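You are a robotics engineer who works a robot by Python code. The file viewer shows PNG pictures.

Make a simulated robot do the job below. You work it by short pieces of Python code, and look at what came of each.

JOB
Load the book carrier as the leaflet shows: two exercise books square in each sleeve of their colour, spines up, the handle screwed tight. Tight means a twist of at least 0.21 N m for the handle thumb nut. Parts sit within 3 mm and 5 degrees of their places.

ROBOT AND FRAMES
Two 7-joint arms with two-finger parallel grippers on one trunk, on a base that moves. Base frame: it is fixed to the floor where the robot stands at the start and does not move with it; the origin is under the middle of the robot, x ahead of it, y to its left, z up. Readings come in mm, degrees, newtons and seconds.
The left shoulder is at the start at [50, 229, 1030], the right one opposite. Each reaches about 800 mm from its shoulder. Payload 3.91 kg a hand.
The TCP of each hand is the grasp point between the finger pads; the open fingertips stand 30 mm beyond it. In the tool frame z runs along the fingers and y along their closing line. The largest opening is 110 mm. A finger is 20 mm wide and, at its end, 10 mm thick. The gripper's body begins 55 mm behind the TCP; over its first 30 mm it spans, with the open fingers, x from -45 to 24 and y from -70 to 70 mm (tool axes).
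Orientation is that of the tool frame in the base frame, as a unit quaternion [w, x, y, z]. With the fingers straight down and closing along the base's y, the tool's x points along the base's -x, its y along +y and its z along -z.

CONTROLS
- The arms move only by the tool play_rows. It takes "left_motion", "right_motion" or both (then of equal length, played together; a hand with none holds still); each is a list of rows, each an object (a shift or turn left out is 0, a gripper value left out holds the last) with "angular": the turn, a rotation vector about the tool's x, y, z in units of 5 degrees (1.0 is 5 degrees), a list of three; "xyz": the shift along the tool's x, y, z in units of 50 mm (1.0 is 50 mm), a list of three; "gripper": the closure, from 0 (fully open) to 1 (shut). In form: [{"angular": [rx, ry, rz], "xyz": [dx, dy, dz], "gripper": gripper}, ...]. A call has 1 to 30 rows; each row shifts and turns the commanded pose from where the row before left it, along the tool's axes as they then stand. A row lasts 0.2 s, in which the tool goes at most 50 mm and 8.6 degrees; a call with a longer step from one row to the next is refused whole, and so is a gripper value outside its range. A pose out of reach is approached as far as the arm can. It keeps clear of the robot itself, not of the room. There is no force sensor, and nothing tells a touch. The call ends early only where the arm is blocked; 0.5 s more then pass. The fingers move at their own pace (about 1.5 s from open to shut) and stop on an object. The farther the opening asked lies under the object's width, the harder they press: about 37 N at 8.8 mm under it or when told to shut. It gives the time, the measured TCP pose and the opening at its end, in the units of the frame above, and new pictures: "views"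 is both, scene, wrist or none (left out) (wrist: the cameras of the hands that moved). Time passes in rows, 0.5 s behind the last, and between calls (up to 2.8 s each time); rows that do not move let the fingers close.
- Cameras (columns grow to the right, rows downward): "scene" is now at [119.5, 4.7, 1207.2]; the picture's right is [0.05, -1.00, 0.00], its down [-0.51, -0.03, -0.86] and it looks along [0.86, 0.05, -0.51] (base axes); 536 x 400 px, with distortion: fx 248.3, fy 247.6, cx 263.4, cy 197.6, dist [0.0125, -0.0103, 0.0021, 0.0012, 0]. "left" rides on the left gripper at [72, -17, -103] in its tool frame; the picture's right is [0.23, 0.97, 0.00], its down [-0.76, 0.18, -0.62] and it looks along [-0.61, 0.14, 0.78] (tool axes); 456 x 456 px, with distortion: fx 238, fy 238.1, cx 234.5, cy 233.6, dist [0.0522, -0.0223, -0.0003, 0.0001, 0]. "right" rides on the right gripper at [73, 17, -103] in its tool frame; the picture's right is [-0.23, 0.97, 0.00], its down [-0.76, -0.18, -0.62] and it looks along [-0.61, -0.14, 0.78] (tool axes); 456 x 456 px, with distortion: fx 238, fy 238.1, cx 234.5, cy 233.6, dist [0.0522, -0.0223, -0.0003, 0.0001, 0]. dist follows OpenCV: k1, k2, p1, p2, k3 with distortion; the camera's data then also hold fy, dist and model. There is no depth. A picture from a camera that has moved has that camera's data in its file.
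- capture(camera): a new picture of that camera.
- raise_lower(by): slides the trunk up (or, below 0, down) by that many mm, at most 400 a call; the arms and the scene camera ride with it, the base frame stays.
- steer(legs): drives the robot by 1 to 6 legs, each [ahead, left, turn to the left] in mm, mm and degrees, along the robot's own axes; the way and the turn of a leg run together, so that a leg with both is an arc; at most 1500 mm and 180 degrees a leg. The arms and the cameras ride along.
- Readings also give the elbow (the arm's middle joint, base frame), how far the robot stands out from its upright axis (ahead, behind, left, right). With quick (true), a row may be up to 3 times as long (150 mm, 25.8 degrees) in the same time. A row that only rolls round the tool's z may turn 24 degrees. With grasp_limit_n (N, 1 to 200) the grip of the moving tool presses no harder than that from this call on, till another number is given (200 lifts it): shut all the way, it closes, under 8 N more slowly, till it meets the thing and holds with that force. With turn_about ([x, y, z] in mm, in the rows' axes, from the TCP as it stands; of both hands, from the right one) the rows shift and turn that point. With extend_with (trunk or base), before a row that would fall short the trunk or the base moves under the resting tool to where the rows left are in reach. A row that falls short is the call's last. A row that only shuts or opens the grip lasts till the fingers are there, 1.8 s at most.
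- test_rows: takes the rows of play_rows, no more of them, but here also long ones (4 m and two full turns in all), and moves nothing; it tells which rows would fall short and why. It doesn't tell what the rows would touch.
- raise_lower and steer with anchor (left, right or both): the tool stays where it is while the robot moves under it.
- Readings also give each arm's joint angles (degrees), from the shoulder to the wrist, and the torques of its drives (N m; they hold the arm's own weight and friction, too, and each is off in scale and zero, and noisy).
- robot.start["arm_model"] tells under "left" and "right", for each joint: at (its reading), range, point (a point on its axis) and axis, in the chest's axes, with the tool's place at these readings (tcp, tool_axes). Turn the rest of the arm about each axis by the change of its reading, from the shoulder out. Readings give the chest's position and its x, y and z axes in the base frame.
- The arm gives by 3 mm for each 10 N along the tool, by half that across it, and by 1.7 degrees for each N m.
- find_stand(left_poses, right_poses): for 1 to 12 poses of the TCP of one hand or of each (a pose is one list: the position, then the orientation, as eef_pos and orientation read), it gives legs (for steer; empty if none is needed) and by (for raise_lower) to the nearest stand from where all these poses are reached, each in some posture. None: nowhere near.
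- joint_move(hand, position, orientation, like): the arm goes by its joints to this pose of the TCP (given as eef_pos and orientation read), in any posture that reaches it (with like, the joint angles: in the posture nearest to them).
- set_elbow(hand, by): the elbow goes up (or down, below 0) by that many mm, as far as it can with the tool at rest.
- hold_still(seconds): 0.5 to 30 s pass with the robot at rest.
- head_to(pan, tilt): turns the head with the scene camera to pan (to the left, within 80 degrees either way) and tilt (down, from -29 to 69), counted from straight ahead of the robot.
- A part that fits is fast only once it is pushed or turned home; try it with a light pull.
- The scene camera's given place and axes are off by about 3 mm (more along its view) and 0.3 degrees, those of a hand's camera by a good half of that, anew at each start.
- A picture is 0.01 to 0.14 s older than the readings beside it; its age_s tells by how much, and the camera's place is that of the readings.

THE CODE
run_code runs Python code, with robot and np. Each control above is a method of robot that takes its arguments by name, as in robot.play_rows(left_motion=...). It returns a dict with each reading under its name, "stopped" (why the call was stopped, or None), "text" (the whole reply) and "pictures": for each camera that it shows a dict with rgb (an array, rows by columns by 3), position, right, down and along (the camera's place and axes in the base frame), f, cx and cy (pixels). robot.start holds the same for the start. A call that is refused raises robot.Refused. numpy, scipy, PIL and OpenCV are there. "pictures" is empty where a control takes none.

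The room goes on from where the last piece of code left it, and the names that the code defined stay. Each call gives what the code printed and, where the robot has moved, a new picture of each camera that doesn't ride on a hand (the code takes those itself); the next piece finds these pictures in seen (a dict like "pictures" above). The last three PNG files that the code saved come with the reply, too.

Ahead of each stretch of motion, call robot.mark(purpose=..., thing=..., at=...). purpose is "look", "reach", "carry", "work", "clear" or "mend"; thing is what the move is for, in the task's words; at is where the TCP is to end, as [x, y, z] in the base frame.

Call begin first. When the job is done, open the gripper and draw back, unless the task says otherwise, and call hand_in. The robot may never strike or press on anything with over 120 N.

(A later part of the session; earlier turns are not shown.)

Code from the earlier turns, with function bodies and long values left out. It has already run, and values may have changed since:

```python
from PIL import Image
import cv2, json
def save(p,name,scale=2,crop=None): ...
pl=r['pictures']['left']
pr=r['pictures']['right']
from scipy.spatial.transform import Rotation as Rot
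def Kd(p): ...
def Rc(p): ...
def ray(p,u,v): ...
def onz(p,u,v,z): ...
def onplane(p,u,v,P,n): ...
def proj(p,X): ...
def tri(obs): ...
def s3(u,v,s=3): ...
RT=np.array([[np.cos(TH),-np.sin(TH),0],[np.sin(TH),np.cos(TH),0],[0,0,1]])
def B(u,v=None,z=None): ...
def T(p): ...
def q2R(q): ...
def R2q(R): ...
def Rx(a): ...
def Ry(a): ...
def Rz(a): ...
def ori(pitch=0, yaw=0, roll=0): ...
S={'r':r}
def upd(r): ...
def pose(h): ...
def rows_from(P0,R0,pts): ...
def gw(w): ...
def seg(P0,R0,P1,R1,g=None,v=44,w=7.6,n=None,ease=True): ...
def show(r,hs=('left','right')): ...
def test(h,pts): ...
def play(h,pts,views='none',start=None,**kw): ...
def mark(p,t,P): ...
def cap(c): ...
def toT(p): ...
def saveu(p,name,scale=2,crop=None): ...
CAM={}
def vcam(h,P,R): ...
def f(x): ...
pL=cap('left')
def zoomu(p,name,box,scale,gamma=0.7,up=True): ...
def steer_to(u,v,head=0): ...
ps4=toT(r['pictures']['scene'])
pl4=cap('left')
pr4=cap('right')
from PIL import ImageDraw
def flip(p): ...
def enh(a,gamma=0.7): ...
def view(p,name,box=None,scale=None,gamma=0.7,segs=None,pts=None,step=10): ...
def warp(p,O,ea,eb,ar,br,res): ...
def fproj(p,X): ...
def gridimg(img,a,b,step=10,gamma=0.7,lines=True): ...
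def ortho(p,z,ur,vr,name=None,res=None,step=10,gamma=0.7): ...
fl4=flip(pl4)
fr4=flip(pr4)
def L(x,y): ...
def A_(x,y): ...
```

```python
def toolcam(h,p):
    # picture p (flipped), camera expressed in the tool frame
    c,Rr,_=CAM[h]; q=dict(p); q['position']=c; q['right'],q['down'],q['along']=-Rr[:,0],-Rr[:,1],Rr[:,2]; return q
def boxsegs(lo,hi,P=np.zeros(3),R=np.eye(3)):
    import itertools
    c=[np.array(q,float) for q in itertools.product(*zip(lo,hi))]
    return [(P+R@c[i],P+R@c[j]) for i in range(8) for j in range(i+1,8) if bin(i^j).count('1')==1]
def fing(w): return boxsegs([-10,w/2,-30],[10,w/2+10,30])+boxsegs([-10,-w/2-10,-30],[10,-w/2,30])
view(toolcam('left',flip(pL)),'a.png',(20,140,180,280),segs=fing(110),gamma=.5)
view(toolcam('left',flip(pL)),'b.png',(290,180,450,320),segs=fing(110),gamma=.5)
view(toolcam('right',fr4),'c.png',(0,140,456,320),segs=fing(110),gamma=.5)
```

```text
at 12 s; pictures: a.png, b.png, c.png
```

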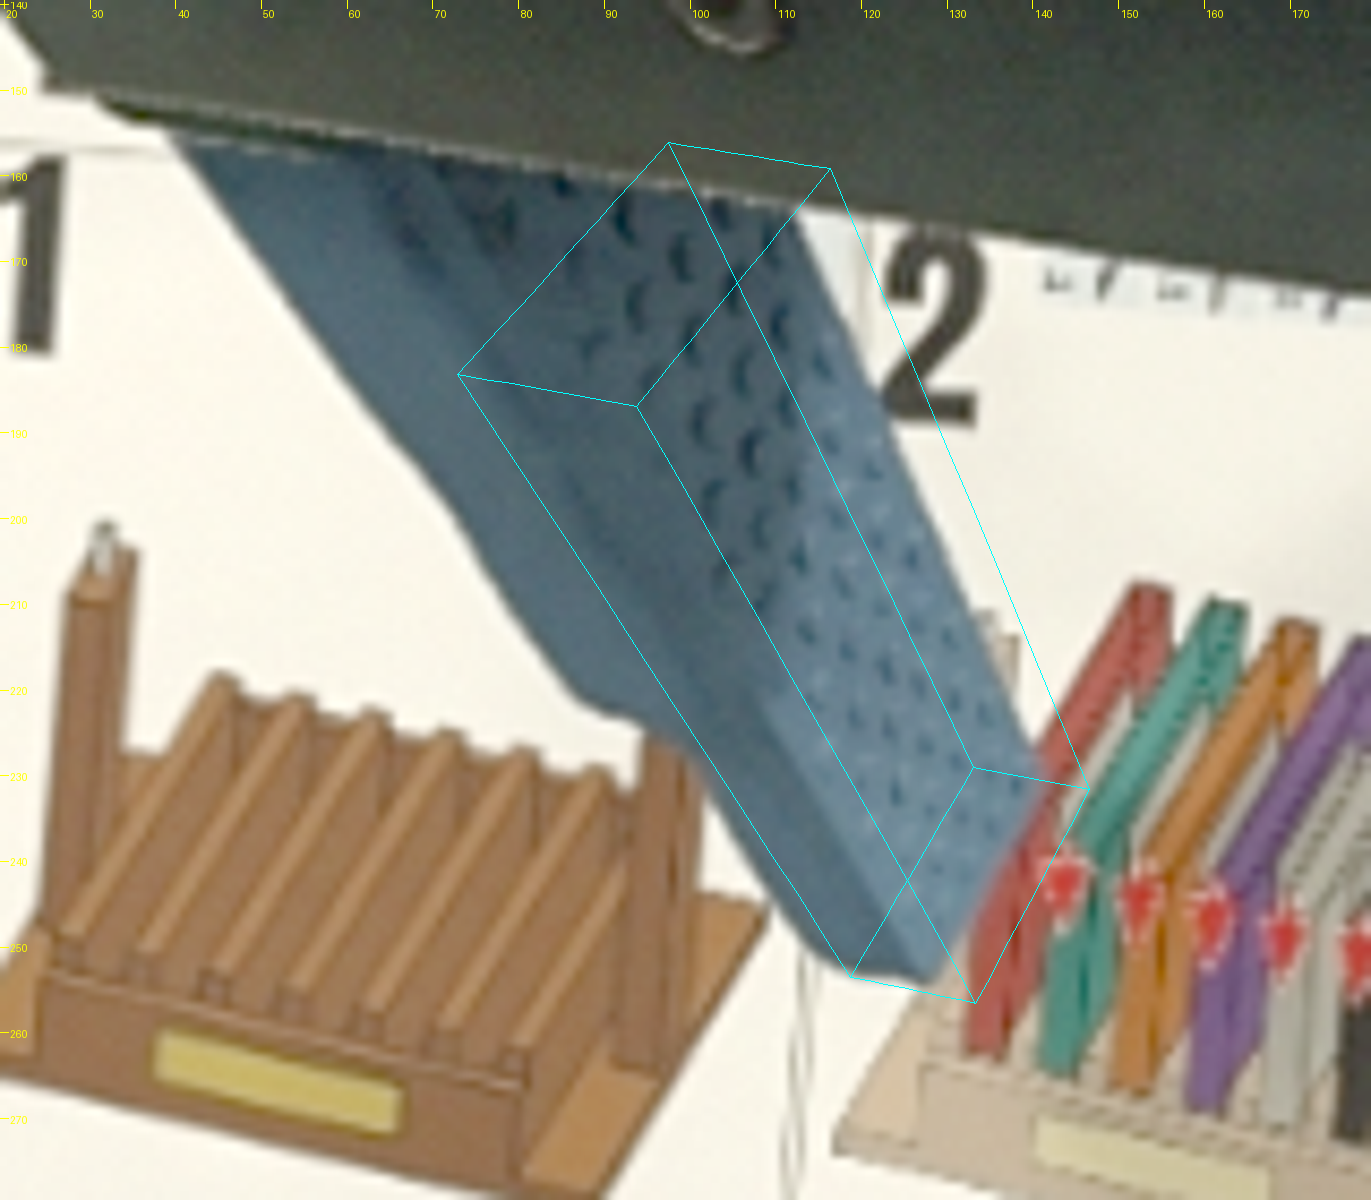

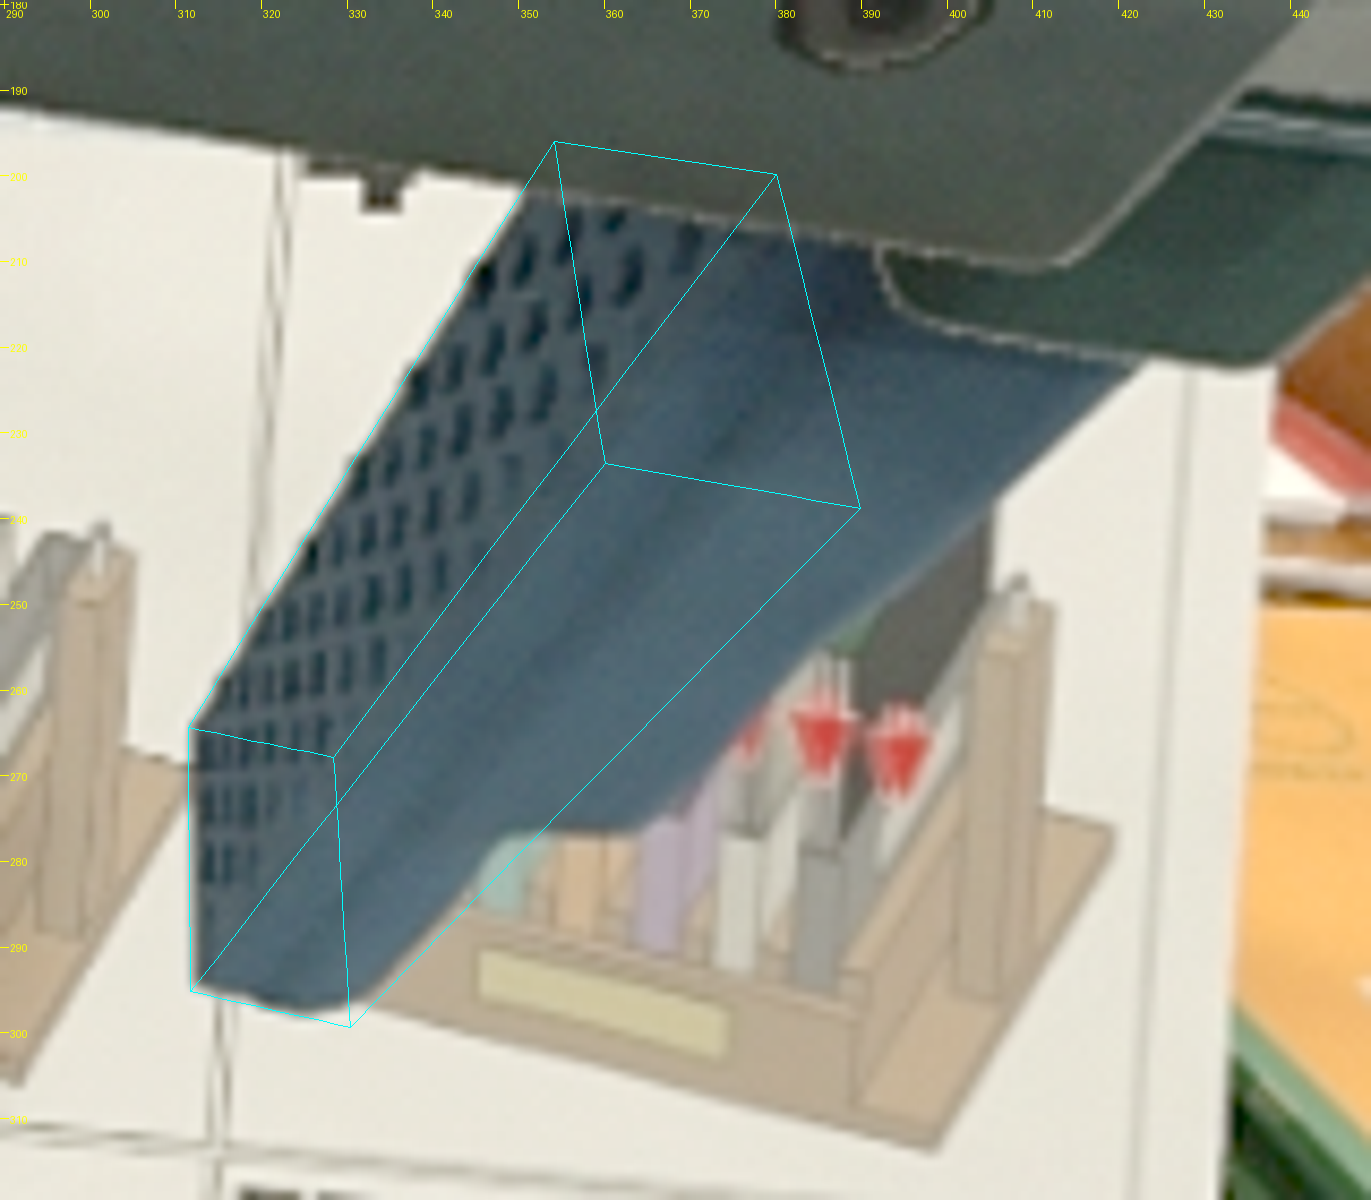

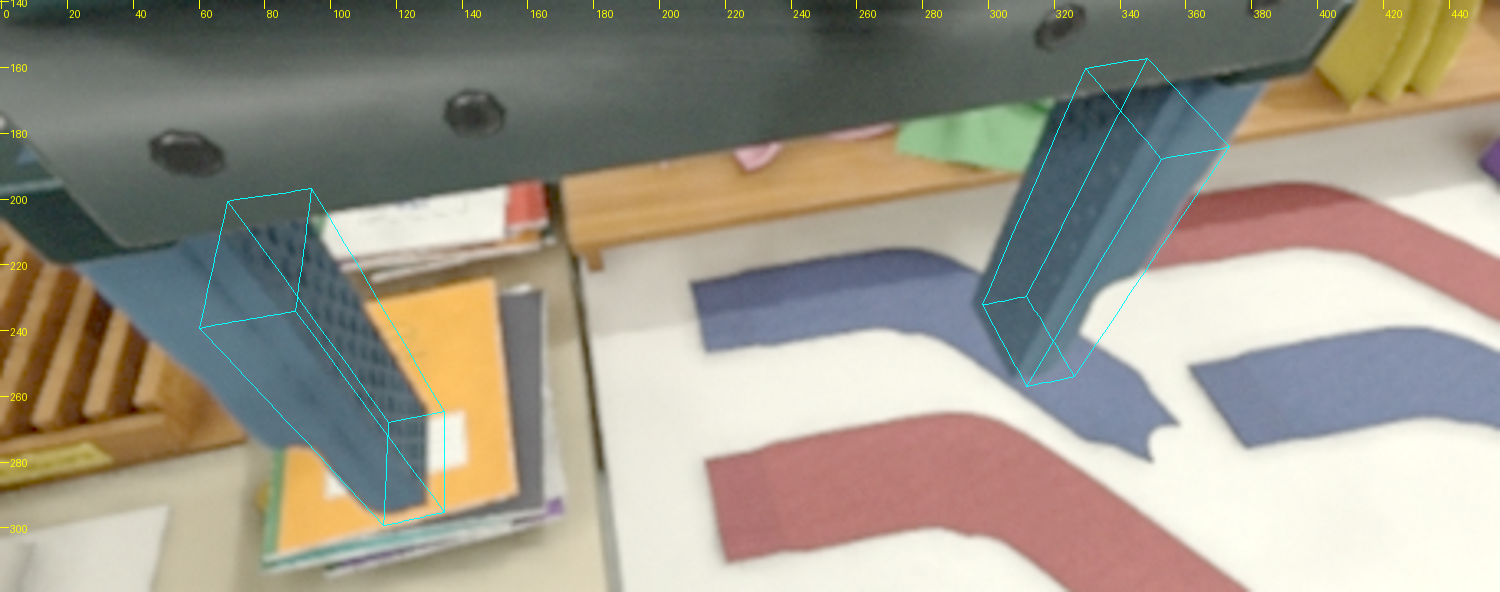

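```python
rr=robot.capture(camera='left'); print(rr.keys())
for h,p in (('left',pl4),('right',pr4)):
    P,R=pose(h); print(h,np.round(R.T@(p['position']-P),2).tolist(),np.round(R.T@Rc(p),4).tolist())
def avgcap(c,n=6):
    ps_=[cap(c) for i in range(n)]; q=dict(ps_[0]); q['rgb']=np.mean([p['rgb'] for p in ps_],0).astype(np.float32); 
    print(c,'noise',np.std([p['rgb'].astype(float) for p in ps_],0).mean(), np.ptp([p['position'] for p in ps_],axis=0)); return q
a=avgcap('left');b=avgcap('right')
fa,fb=flip(a),flip(b)
def multi(items,name,scale=14,gamma=.55):
    ims=[]
    for p,box in items:
        view(p,'tmp_.jpg',box,scale,gamma,step=5); ims.append(Image.open('tmp_.jpg').copy())
    W=sum(i.width for i in ims);H=max(i.height for i in ims); o=Image.new('RGB',(W,H));x=0
    for i in ims:o.paste(i,(x,0));x+=i.width
    o.save(name)
multi([(flip(pL),(105,215,155,265)),(flip(pL),(295,255,345,305))],'a.png',15)
multi([(fb,(100,255,150,305)),(fb,(285,215,335,265))],'b.png',15)
```

```text
dict_keys(['stopped', 'text', 'taken', 'pictures'])
left [73.33, -17.7, -104.55] [[0.2266, -0.7607, -0.6083], [0.974, 0.1765, 0.1421], [-0.0007, -0.6247, 0.7809]]
right [71.4, 17.69, -104.75] [[-0.2271, -0.7616, -0.607], [0.9739, -0.1768, -0.1426], [0.0012, -0.6235, 0.7818]]
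left noise 2.229226137870526 [0. 0. 0.]
right noise 1.1931190487558245 [0. 0. 0.]
at 12 s; pictures: a.png, b.png
```

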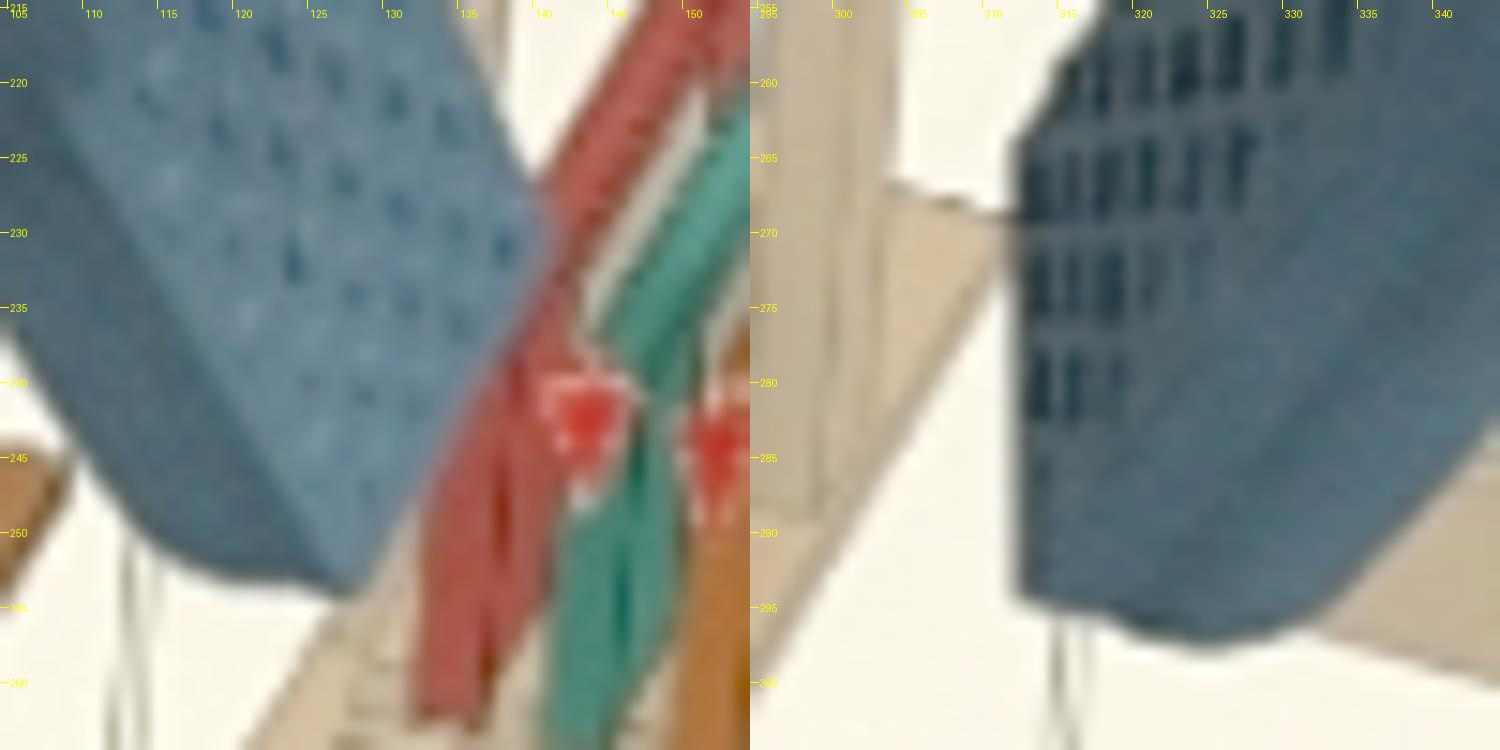

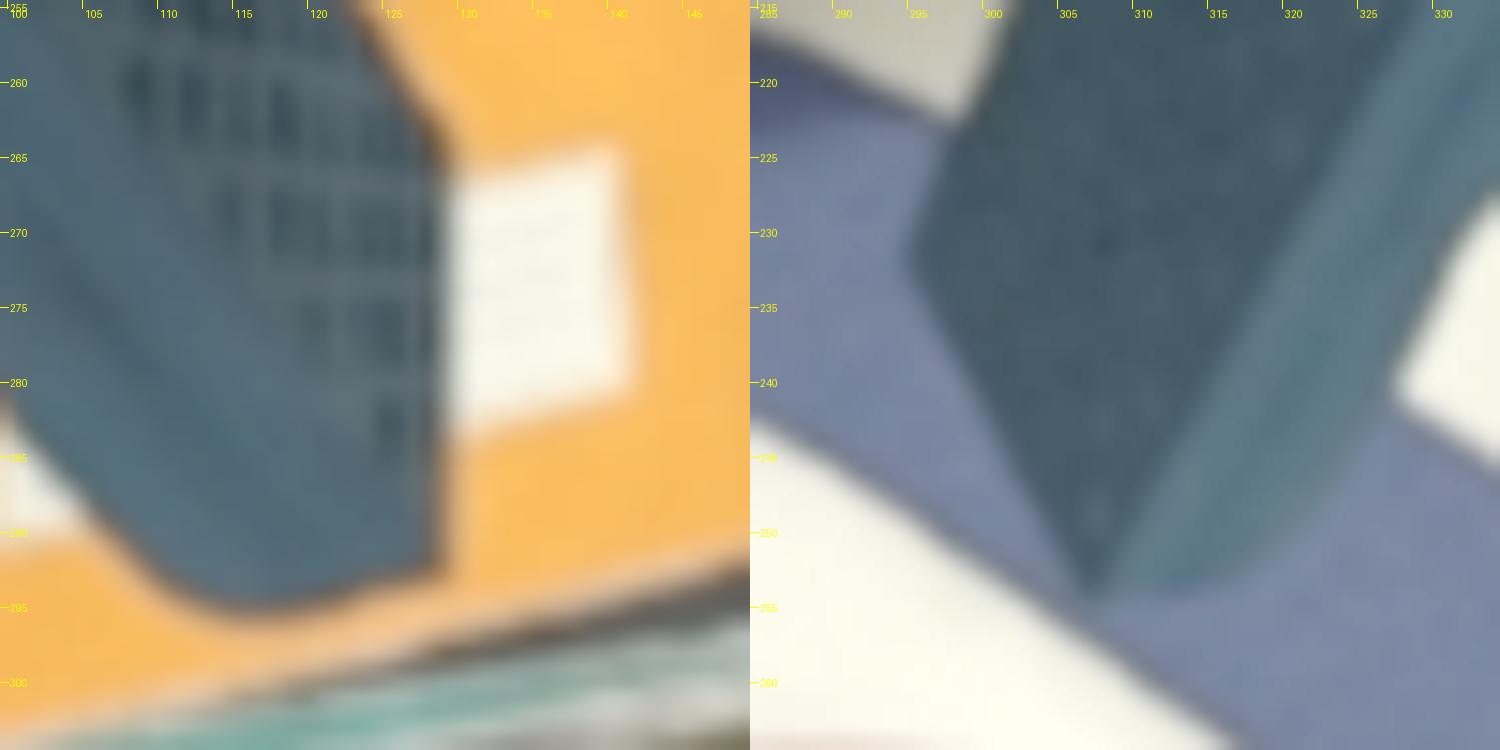

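```python
from scipy.optimize import least_squares
FC={'left':[((-1,1),(141.2,229.3)),((1,1),(127.7,254.7)),((-1,-1),(311.8,264.2)),((1,-1),(312.2,294.6))],
    'right':[((-1,1),(129.2,264.5)),((1,1),(129.3,293.2)),((-1,-1),(294.7,231.7)),((1,-1),(307.4,255.2))]}
NOM={'left':np.array([72.4,-17,-103.]),'right':np.array([72.7,17,-103.])}
for h,p in (('left',fa),('right',fb)):
    def f(x):
        q=toolcam(h,p); q['position']=NOM[h]+x[:3]
        return np.concatenate([fproj(q,[s[0]*x[3],s[1]*55.02,30])[0]-uv for s,uv in FC[h]])
    res=least_squares(f,[0,0,0,10]); print(h,np.round(res.x,2).tolist(),res.fun)
```

```text
left [-2.03, -0.66, 5.13, 9.66] [ 0.1  0.6 -0.2 -0.   0.1 -0.5  0.  -0. ]
right [0.54, -0.88, 0.41, 9.41] [ 0.3 -0.1 -0.2  0.1  0.1  0.1 -0.1 -0.1]
at 12 s; pictures: none, as the robot has not moved
```

```python
AM=robot.start['arm_model']
def fk(h,q,chest=None):
    m=AM[h]; R=np.eye(3); t=np.zeros(3); pts=[];axs=[]
    for i in range(7):
        a=np.array(m['axis'][i]);p=np.array(m['point'][i]); pts.append(R@p+t); axs.append(R@a)
        Ri=Rot.from_rotvec(a/np.linalg.norm(a)*np.radians(q[i]-m['at'][i])).as_matrix()
        t=t+R@(p-Ri@p); R=R@Ri
    tcp=R@np.array(m['tcp'])+t; Rt=R@np.array(m['tool_axes']).T; pts=np.array(pts)
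    if chest is not None:
        C,Rch=chest; return Rch@tcp+C,Rch@Rt,pts@Rch.T+C
    return tcp,Rt,pts
def chest():
    r=S['r']; return T(r['chest position']),RT.T@np.array(r['chest axes']).T
for h in ('left','right'):
    P,R,pts=fk(h,S['r'][h+'_joint angles'],chest()); print(h,P,pose(h)[0],np.degrees(Rot.from_matrix(R.T@pose(h)[1]).as_rotvec())); print(pts)
for e in (2,10,20,30,45,60):
    q=list(AM['left']['at']);q[3]=e; pts=fk('left',q)[2]; print(e,np.linalg.norm(pts[5]-pts[1]))
C=chest()[0];print(C)
for z in (800,):
  for d in (260,220,190,160,130,100):
    p1=seg(*pose('right'),[C[0]+300,C[1]-40,z],ori(-30),n=1,ease=False); p2=seg(p1[-1][0],p1[-1][1],[C[0]+d,C[1]-40,z],ori(-30),n=1,ease=False)
    print(z,d,test('right',p1+p2))
```

```text
left [ 889.7  484.4 1168.4] [ 890.4  485.2 1168.1] [ 0.1  0.1 -0. ]
[[ 349.2  362.1 1272.9]
 [ 349.   426.5 1272.9]
 [ 421.5  484.3 1280.2]
 [ 602.8  603.4 1301. ]
 [ 695.6  577.5 1319.1]
 [ 873.2  484.8 1357.7]
 [ 878.   484.7 1302.9]]
right [ 544.7 -210.8 1229.6] [ 542.9 -210.5 1228.8] [ 0.  -0.   0.1]
[[ 350.3   32.9 1272.9]
 [ 350.5  -31.5 1272.9]
 [ 319.6 -114.5 1301.1]
 [ 265.4 -312.3 1374.7]
 [ 358.7 -291.  1395.6]
 [ 544.6 -210.5 1419.6]
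 [ 544.6 -210.5 1364.6]]
2 610.5652465430072
10 611.127376768115
20 607.6453176388047
30 599.5399739335883
45 578.8578737836763
60 548.2746541485739
[ 299.8  197.4 1272.9]
800 260 every row is in reach
800 220 every row is in reach
800 190 every row is in reach
800 160 right hand would fall short: row 2 (row 2: the arm would meet the robot's body; short by 27.0 mm and 0.0 degrees; the last pose is in reach with the trunk moved by -50.0 mm; with extend_with the robot looks for a place from which the rows are in reach)
800 130 right hand would fall short: row 2 (row 2: the arm would meet the robot's body; short by 57.0 mm and 0.0 degrees; no clear posture reaches the last pose from here; it does with the base -71.0 mm ahead and 71.0 to the left; with extend_with the robot looks for a place from which the rows are in reach)
800 100 right hand would fall short: row 2 (row 2: the arm would meet the robot's body; short by 87.0 mm and 0.0 degrees; no clear posture reaches the last pose from here; it does with the base -100.0 mm ahead and 0.0 to the left; with extend_with the robot looks for a place from which the rows are in reach)
at 12 s; pictures: scene
```

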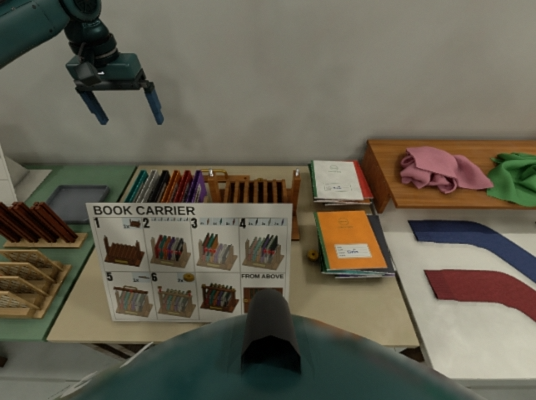

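```python
import re
for z in (700,740,780,840,900,1000,1100):
  for pit,ro in ((-55,0),):
    o=ori(pit,0,ro)
    p1=seg(*pose('right'),[C[0]+260,C[1]-10,z],o,n=1,ease=False); p2=seg(p1[-1][0],p1[-1][1],[C[0]+50,C[1]-10,z],o,n=1,ease=False)
    t=test('right',p1+p2); print(z,t[:150])
```

```text
700 right hand would fall short: row 1, 2 (row 1: the arm is stretched; short by 16.0 mm and 1.0 degrees; no clear posture reaches the last pose from here
740 right hand would fall short: row 2 (row 2: the arm would meet the robot's body; short by 143.0 mm and 0.0 degrees; no clear posture reaches the last p
780 right hand would fall short: row 2 (row 2: the arm would meet the robot's body; short by 143.0 mm and 0.0 degrees; no clear posture reaches the last p
840 right hand would fall short: row 2 (row 2: the arm would meet the robot's body; short by 86.0 mm and 0.0 degrees; no clear posture reaches the last po
900 right hand would fall short: row 2 (row 2: the arm would meet the robot's body; short by 88.0 mm and 0.0 degrees; no clear posture reaches the last po
1000 right hand would fall short: row 2 (row 2: the arm would meet the robot's body; short by 87.0 mm and 0.0 degrees; no clear posture reaches the last po
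1100 right hand would fall short: row 1, 2 (row 1: joint 1, 2 at its end (1 is at the shoulder); short by 105.0 mm and 14.0 degrees; no clear posture reach
at 12 s; pictures: scene
```

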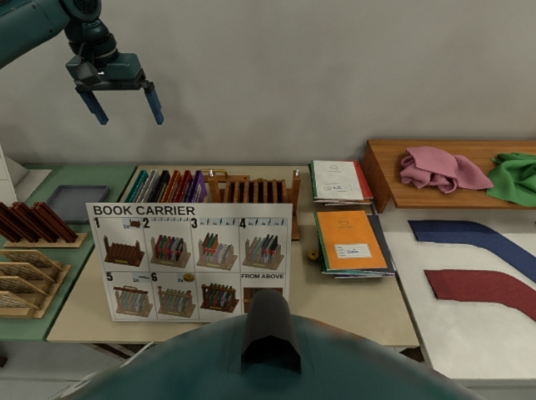

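```python
def short(t):
    m=re.search(r'row 2: (.*?); short by ([\d.]+)',t); return (m.group(1),float(m.group(2))) if m and 'row 1' not in t else (t[:90],None)
for z in (745,790,815):
  for az in (0,-15,-30,-45,-60,-90):
    o=ori(-55,az); dv=Rz(az)@[1,0,0]; c0=np.array([C[0],C[1],z])
    p1=seg(*pose('right'),c0+dv*290,o,n=1,ease=False); p2=seg(p1[-1][0],p1[-1][1],c0+dv*50,o,n=1,ease=False)
    w,s=short(test('right',p1+p2)); print(z,az,w,None if s is None else 50+s-30)
print('legs',T(onz(pr,*s3(535,247,2),0)),T(onz(pr,*s3(570,278,2),0)),T(onz(pl,*s3(203,67,2),0)),T(onz(pl,*s3(243,124,2),0)),T(onz(pl,*s3(570,312,2),0)),T(onz(pl,*s3(602,325,2),0)))
view(flip(pr),'a.png',(20,380,200,456),8)
```

```text
745 0 right hand would fall short: row 1, 2 (row 1: the arm is stretched; short by 8.0 mm and 1. None
745 -15 the arm would meet the robot's body 186.0
745 -30 the arm would meet the robot's body 224.0
745 -45 the arm would meet the robot's body 226.0
745 -60 the arm would meet the robot's body 227.0
745 -90 right hand would fall short: row 1, 2 (row 1: joint 3, 7 at its end (1 is at the shoulder) None
790 0 the arm would meet the robot's body 163.0
790 -15 the arm would meet the robot's body 186.0
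790 -30 the arm would meet the robot's body 224.0
790 -45 the arm would meet the robot's body 225.0
790 -60 the arm would meet the robot's body 227.0
790 -90 right hand would fall short: row 1, 2 (row 1: joint 3, 7 at its end (1 is at the shoulder) None
815 0 the arm would meet the robot's body 92.0
815 -15 the arm would meet the robot's body 112.0
815 -30 the arm would meet the robot's body 211.0
815 -45 the arm would meet the robot's body 212.0
815 -60 the arm would meet the robot's body 212.0
815 -90 right hand would fall short: row 1, 2 (row 1: joint 3, 7 at its end (1 is at the shoulder) None
legs [ 531.7 -196.3    0. ] [ 593.6 -112.6    0. ] [ 540.6 -179.7    0. ] [ 592.4 -100.4   -0. ] [603.8 665.7   0. ] [595.1 754.3   0. ]
at 12 s; pictures: scene, a.png
```

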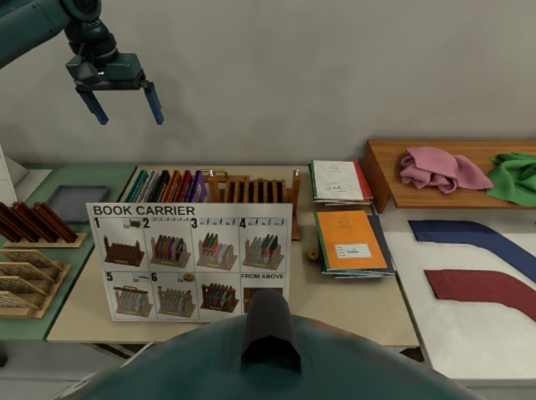

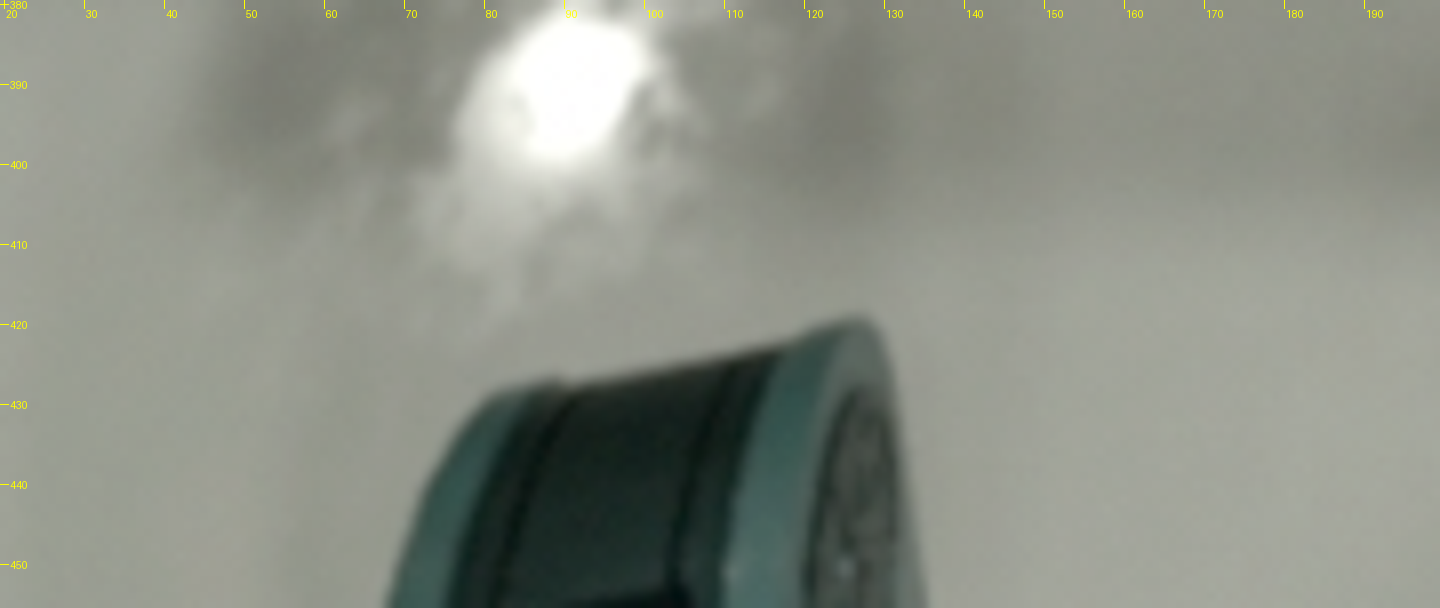

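```python
def rodr(a,t):
    K=np.array([[0,-a[2],a[1]],[a[2],0,-a[0]],[-a[1],a[0],0]]); return np.eye(3)+np.sin(t)*K+(1-np.cos(t))*K@K
AMn={h:dict(ax=[np.array(a)/np.linalg.norm(a) for a in AM[h]['axis']],pt=np.array(AM[h]['point']),at=np.array(AM[h]['at']),tcp=np.array(AM[h]['tcp']),ta=np.array(AM[h]['tool_axes']).T,rg=np.array(AM[h]['range'])) for h in AM}
def fk2(h,q,ch):
    m=AMn[h]; R=ch[1].copy(); t=ch[0].copy(); pts=np.zeros((7,3));axs=np.zeros((7,3))
    for i in range(7):
        p=m['pt'][i]; pts[i]=R@p+t; axs[i]=R@m['ax'][i]; Ri=rodr(m['ax'][i],np.radians(q[i]-m['at'][i])); t=t+R@(p-Ri@p); R=R@Ri
    return R@m['tcp']+t,R@m['ta'],pts,axs
def jac(h,q,ch):
    P,R,pts,axs=fk2(h,q,ch); return np.vstack([np.cross(axs,P-pts).T,axs.T]),P,R,pts
def ik(h,P,R,q0,ch,it=80,mid=0.0):
    q=np.array(q0,float); rg=AMn[h]['rg']; W=np.diag([1,1,1,200,200,200.])
    for k in range(it):
        J,p,r_,pts=jac(h,q,ch); e=np.concatenate([P-p,200*Rot.from_matrix(R@r_.T).as_rotvec()]); J=W@J
        if np.linalg.norm(e)<.2 and (mid==0 or k>25): break
        act=np.ones(7)
        for _ in range(2):
            Ja=J*act; dq=Ja.T@np.linalg.solve(Ja@Ja.T+30*np.eye(6),e)
            if mid and k<25:
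                s=(q-rg.mean(1))/(np.ptp(rg,axis=1)/2); g=-mid*s**5; dq+=act*(g-np.linalg.pinv(Ja)@(Ja@g))
            bad=((q+np.degrees(dq)<rg[:,0])|(q+np.degrees(dq)>rg[:,1]))
            if not bad.any(): break
            act=act*(~bad)
        q=np.clip(q+np.degrees(dq*min(1,.4/max(1e-9,abs(dq).max()))),rg[:,0],rg[:,1])
    return q,np.linalg.norm(e),pts
def stand(u,v,z,hd=0): return np.array([u,v,z],float),Rz(hd)
rng=np.random.default_rng(0)
def sols(h,P,R,ch,n=14):
    out=[];rg=AMn[h]['rg']
    for i in range(n):
        q,e,pts=ik(h,np.array(P,float),R,rng.uniform(rg[:,0],rg[:,1]),ch,mid=.5)
        if e<1 and not any(abs(q-o[0]).max()<25 for o in out): out.append((q,pts[3],min((q-rg[:,0]).min(),(rg[:,1]-q).min())))
    return out
for zc in (1270,1200):
  ch=stand(375,160,zc)
  for ro in (90,-90):
    for n,P,R in [('front drag',[730,-40,860],ori(30,0,ro)),('front pinch',[670,-40,835],ori(78,0,ro)),('back drag',[950,-40,860],ori(30,0,ro)),('back pinch',[890,-40,850],ori(70,0,ro)),('handover',[800,60,1000],ori(80,0,ro+90))]:
        print(zc,ro,n,[(o[0].round().astype(int).tolist(),int(o[1][2]),int(o[2])) for o in sols('right',P,R,ch)])
```

```text
1270 90 front drag [([76, 46, -131, 123, 13, -64, -158], 1201, 13)]
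1270 90 front pinch [([-42, 7, -11, 106, -139, -20, -129], 1027, 23), ([3, 47, -84, 106, -75, -76, -151], 1045, 21), ([-17, 42, -57, 106, 95, 61, 26], 1035, 38), ([-42, -18, 10, 106, -51, 23, 128], 1038, 4), ([163, 138, 123, 106, 95, 61, 26], 1035, 6)]
1270 90 back drag [([62, 35, -92, 79, -139, 51, -27], 1143, 24), ([29, 21, -35, 79, 18, -67, 119], 1021, 43)]
1270 90 back pinch [([18, 36, -59, 91, 136, 45, 6], 1025, 28), ([0, 19, -27, 91, 136, 28, -22], 974, 27), ([-4, -17, 12, 91, -155, 17, -133], 970, 6), ([-6, -5, 0, 91, -4, -15, 89], 960, 17), ([30, 40, -78, 91, -41, -52, -163], 1057, 9)]
1270 90 handover [([8, 29, -57, 122, -52, -67, -107], 994, 21)]
1270 -90 front drag [([-2, 41, -39, 123, 6, -74, -38], 1025, 20), ([28, 54, -76, 123, 10, -70, -12], 1098, 20)]
1270 -90 front pinch [([-7, 46, -70, 106, -80, -68, 27], 1040, 38), ([3, 47, -83, 106, 105, 76, -151], 1045, 21)]
1270 -90 back drag [([48, 34, -69, 79, -147, 58, 141], 1093, 17), ([56, 35, -84, 79, 38, -53, -31], 1124, 58), ([92, 20, -146, 79, -128, 27, -172], 1262, 0)]
1270 -90 back pinch [([-1, 17, -23, 91, -42, -26, -27], 970, 39), ([25, 39, -70, 91, -43, -49, 13], 1043, 53), ([-3, -21, 17, 91, -147, 20, 34], 977, 2), ([-5, 0, -6, 91, -20, -16, -69], 959, 23), ([-4, 9, -15, 91, 145, 21, 137], 962, 19)]
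1270 -90 handover []
1200 90 front drag [([87, 51, -131, 134, 23, -67, -163], 1176, 9), ([57, 59, -97, 134, -159, 75, -2], 1100, 5), ([-14, 6, -9, 134, -3, -90, 101], 895, 9), ([98, 43, -144, 134, -158, 63, 29], 1215, 2)]
1200 90 front pinch [([-17, 49, -58, 122, 103, 64, 16], 991, 22), ([-49, -5, -3, 122, -11, 6, 95], 983, 16), ([-47, 13, -14, 122, -102, -19, -165], 977, 7), ([160, 132, 125, 122, 102, 62, 15], 990, 9)]
1200 90 back drag [([42, 32, -51, 88, 31, -73, 132], 1008, 39), ([72, 40, -96, 88, -132, 56, -26], 1119, 31)]
1200 90 back pinch [([14, 38, -49, 105, 148, 48, -11], 958, 15), ([-5, 3, -8, 104, -14, -30, 107], 889, 26)]
1200 90 handover [([-2, 14, -40, 132, 135, 61, 46], 896, 11)]
1200 -90 front drag [([87, 51, -132, 134, -157, 67, -162], 1177, 6)]
1200 -90 front pinch [([163, 131, 123, 122, 103, 64, -164], 991, 7), ([-21, 48, -53, 122, -79, -61, 15], 989, 22)]
1200 -90 back drag [([54, 38, -70, 88, -141, 66, 143], 1056, 23), ([29, 17, -24, 88, 15, -81, -67], 946, 34), ([52, 37, -67, 88, 38, -67, -39], 1048, 47)]
1200 -90 back pinch [([10, 35, -42, 104, -32, -45, -18], 943, 39), ([39, 47, -82, 105, -30, -59, 10], 1024, 39), ([-5, 4, -9, 104, -15, -30, -71], 890, 27)]
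1200 -90 handover [([10, 25, -52, 132, 137, 72, -121], 919, 11)]
at 12 s; pictures: none, as the robot has not moved
```

```python
P=np.array([610,-120,1070.]);o=ori(20,0,-90)
q,e,pts=ik('right',P,o,[40,54,-76,123,20,-80,-12],chest()); print(q,e,pts[3])
q0=np.array(S['r']['right_joint angles'])
for t in np.linspace(0,1,6):
    a_=fk2('right',q0+(q-q0)*t,chest()); print(a_[0],a_[2][3])
mark('reach','exercise books',P)
try:
    r=upd(robot.joint_move(hand='right',position=B(P).tolist(),orientation=R2q(RT@o),like=q.tolist())); show(r)
    pr5=avgcap('right'); fr5=flip(pr5); view(fr5,'a.png',(0,140,456,456))
    P_,R_=pose('right');print(R_.T@(pr5['position']-P_))
except robot.Refused as e: print(e)
```

```text
[  13.6   52.3    3.2  123.    69.4 -115.   -60.1] 82.07249013626975 [ 415.1 -277.3 1094.3]
[ 544.7 -210.8 1229.6] [ 265.4 -312.3 1374.7]
[ 646.4  -52.5 1286.2] [ 321.  -334.1 1336.4]
[ 730.8  -39.9 1399.2] [ 367.2 -341.4 1284.3]
[ 811.5 -140.8 1370. ] [ 399.7 -334.1 1222.7]
[ 800.5 -184.  1195.3] [ 415.9 -312.3 1157.4]
[ 664.9 -144.6 1066.8] [ 415.1 -277.3 1094.3]
it found no way there; nothing moved
at 12 s; pictures: scene
```

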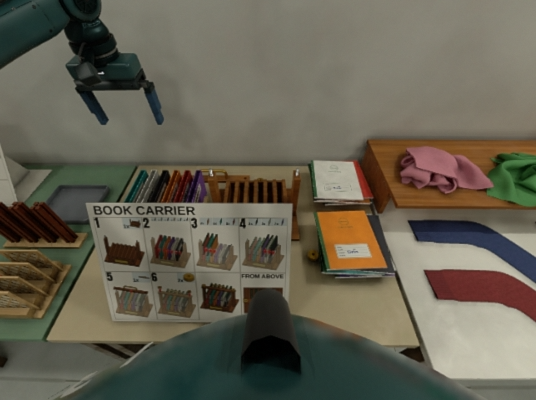

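```python
def dev(h,q0,q1,ch):
    Ps=np.array([fk2(h,q0+(q1-q0)*t,ch)[0] for t in np.linspace(0,1,15)]); a,b=Ps[0],Ps[-1]; d=(b-a)
    t=np.clip((Ps-a)@d/(d@d),0,1); return np.linalg.norm(Ps-(a+t[:,None]*d),axis=1).max(),Ps
for P,o in [([620,-120,950],ori(20,0,-90)),([660,-100,960],ori(25,0,-90)),([640,-60,930],ori(25,0,-90)),([640,-200,950],ori(25,0,-90))]:
    for qs in ([20,54,-76,123,10,-80,-12],[-10,40,-40,120,0,-70,-40],[50,60,-110,120,0,-70,10],[10,80,-60,120,0,-70,-20]):
        q,e,pts=ik('right',np.array(P,float),o,qs,chest()); print(P,q.round(),round(e,1),pts[3],round(dev('right',q0,q,chest())[0]))
```

```text
[620, -120, 950] [ 26.  85. -60. 136.  42. -60. -27.] 0.0 [ 379.8 -338.7 1237.6] 211
[620, -120, 950] [-19.  69.  -7. 136.  41. -73. -42.] 0.0 [ 331.9 -319.5 1158.1] 253
[620, -120, 950] [  70.   86. -106.  136.   42.  -58.  -24.] 0.0 [ 390.5 -338.9 1252.9] 199
[620, -120, 950] [ 15.  84. -49. 136.  42. -61. -28.] 0.0 [ 376.1 -338.4 1232.2] 216
[660, -100, 960] [ 30.  78. -59. 134.  39. -65. -27.] 0.0 [ 401.3 -330.5 1206. ] 215
[660, -100, 960] [ -7.  59. -14. 134.  36. -79. -46.] 0.0 [ 351.5 -294.3 1107.3] 257
[660, -100, 960] [  72.   79. -105.  134.   39.  -59.  -19.] 0.1 [ 424.1 -331.9 1244. ] 200
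[660, -100, 960] [ 19.  76. -47. 134.  39. -67. -29.] 0.0 [ 393.6 -328.4 1192.4] 221
[640, -60, 930] [ 29.  70. -66. 135.  28. -70. -19.] 0.0 [ 418.1 -316.6 1169.7] 211
[640, -60, 930] [ -6.  53. -24. 135.  25. -80. -41.] 0.0 [ 350.7 -275.1 1080.1] 246
[640, -60, 930] [  65.   71. -106.  135.   28.  -64.   -8.] 0.0 [ 457.3 -318.  1218. ] 199
[640, -60, 930] [ 14.  67. -49. 135.  28. -73. -26.] 0.1 [ 397.  -309.6 1142.6] 222
[640, -200, 950] [ 24.  96. -62. 127.  46. -40. -35.] 0.0 [ 354.2 -341.6 1289.9] 192
[640, -200, 950] [-46.  71.  21. 127.  49. -57. -55.] 0.0 [ 296.4 -326.8 1193.1] 262
[640, -200, 950] [  68.   95. -103.  127.   47.  -43.  -39.] 0.0 [ 341. -342. 1272.] 183
[640, -200, 950] [ 14.  97. -52. 127.  45. -39. -33.] 0.0 [ 358.5 -341.2 1295.4] 194
at 12 s; pictures: none, as the robot has not moved
```

```python
P=np.array([630,-130,955.]);o=ori(22,0,-90)
q,e,pts=ik('right',P,o,[65,84,-100,132,42,-55,-25],chest()); print(q,e,pts[3],dev('right',q0,q,chest())[0])
mark('reach','exercise books',P)
try:
    r=upd(robot.joint_move(hand='right',position=B(P).tolist(),orientation=R2q(RT@o),like=q.tolist())); show(r)
    pr5=avgcap('right'); fr5=flip(pr5); view(fr5,'a.png',(0,140,456,456))
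    P_,R_=pose('right');print(R_.T@(pr5['position']-P_))
except robot.Refused as e: print(e)
```

```text
[ 65.4  87.  -99.9 135.   41.9 -55.8 -26. ] 0.001234253464534129 [ 382.6 -339.9 1254.8] 196.9248423275255
t 15.6 stopped None
left [ 890.4  485.  1168.2] x [-0.996, 0.002, -0.085] y [0.003, 1.0, -0.004] z [0.085, -0.004, -0.996] w 110.1 q [95.5, 38.3, -83.7, 65.9, 87.8, -96.1, 27.2] elb [ 601.   605.8 1305.8]
right [ 630.1 -128.9  954.7] x [-0.005, -1.0, -0.004] y [-0.927, 0.006, -0.376] z [0.376, 0.002, -0.927] w 110.0 q [52.0, 86.8, -86.6, 134.6, 41.6, -56.0, -26.1] elb [ 381.3 -341.3 1255.5]
right noise 3.68245567654219 [0. 0. 0.]
[  73.2   16.5 -103.7]
at 16 s; pictures: scene, a.png
```

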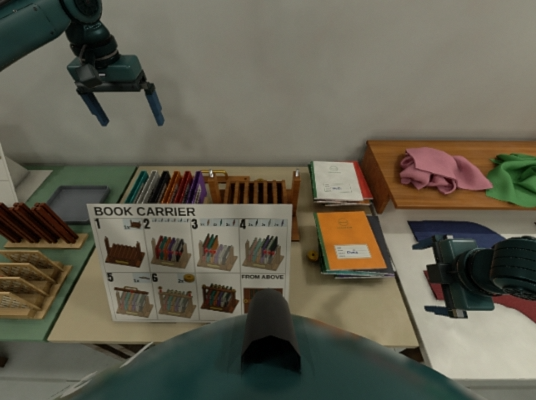

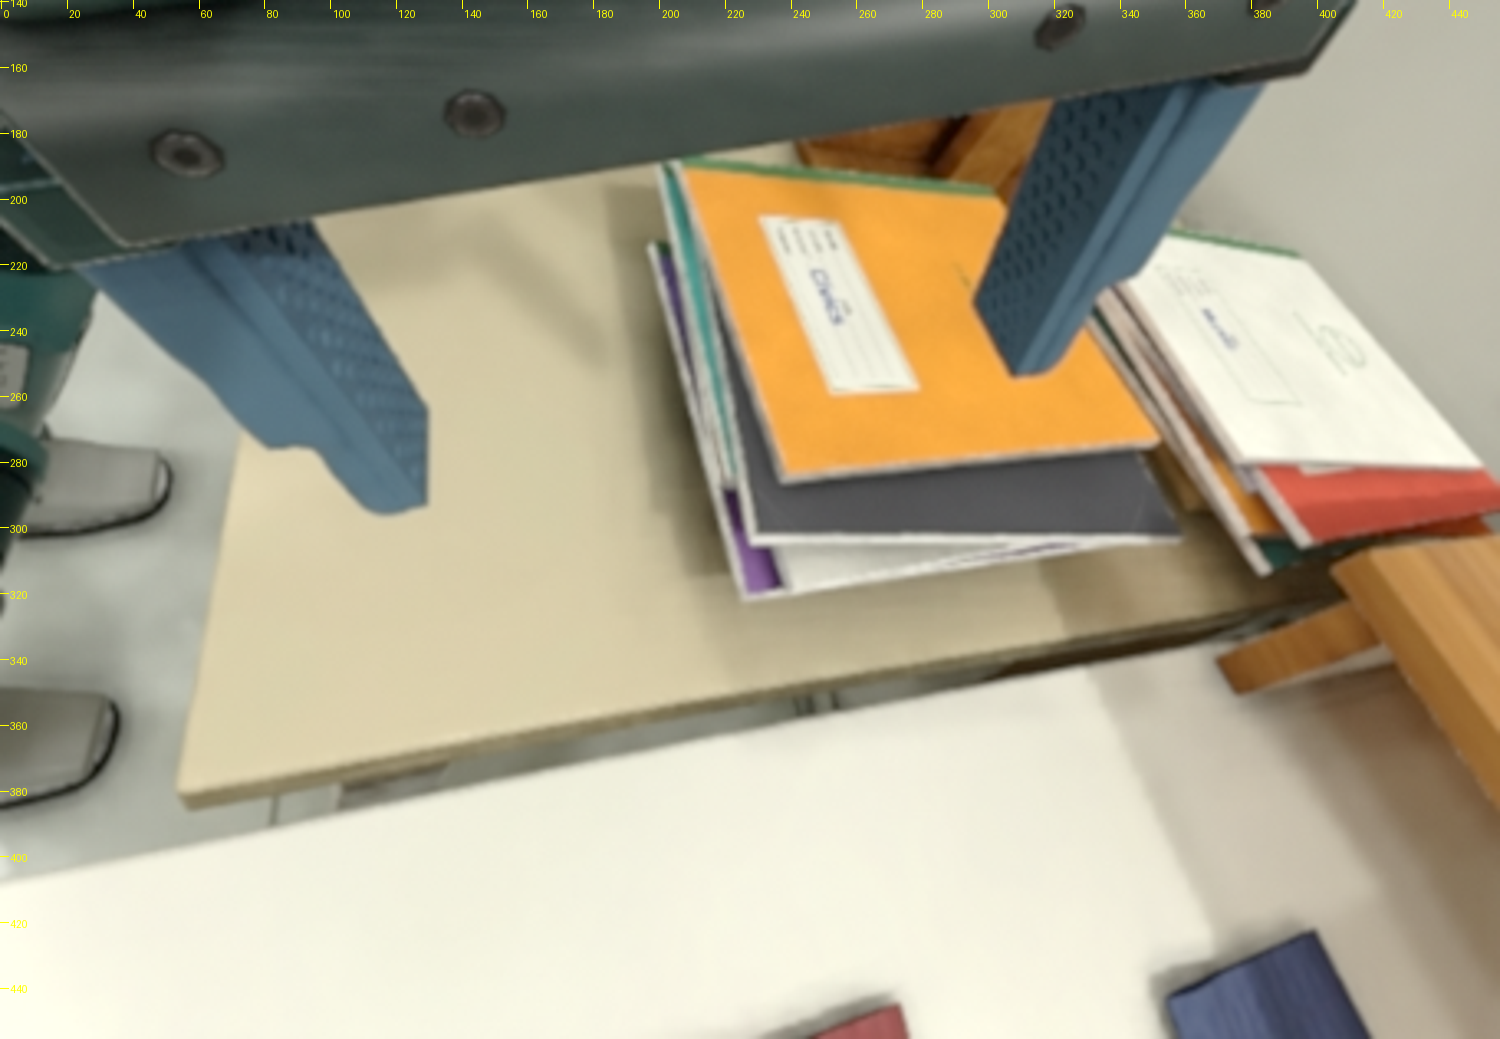

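```python
for px in [(28,228),(22,250),(14,280)]:
    o_,w_=ray(fr5,*px); print(px,[ (o_+w_*(v-o_[1])/w_[1]) for v in (40,100,197,300)])
print('toes',onz(fr5,52,285,20),onz(fr5,36,362,20), 'table corner',onz(fr5,54,380,772))
print(chest()[0])
view(fr5,'a.png',(0,200,120,400),6)
view(fr5,'b.png',(180,175,456,335),5.8)
```

```text
(28, 228) [array([485.1,  40. , 737.8]), array([462.7, 100. , 661.9]), array([426.5, 197. , 539.1]), array([388.1, 300. , 408.8])]
(22, 250) [array([471.8,  40. , 687.6]), array([446.1, 100. , 599.2]), array([404.5, 197. , 456.4]), array([360.4, 300. , 304.7])]
(14, 280) [array([449.6,  40. , 603.1]), array([418.4, 100. , 493.7]), array([368., 197., 317.]), array([314.5, 300. , 129.4])]
toes [402.6 332.7  20. ] [405.5  67.6  20. ] table corner [ 545.5 -146.4  772. ]
[ 299.4  198.2 1275.6]
at 16 s; pictures: a.png, b.png
```

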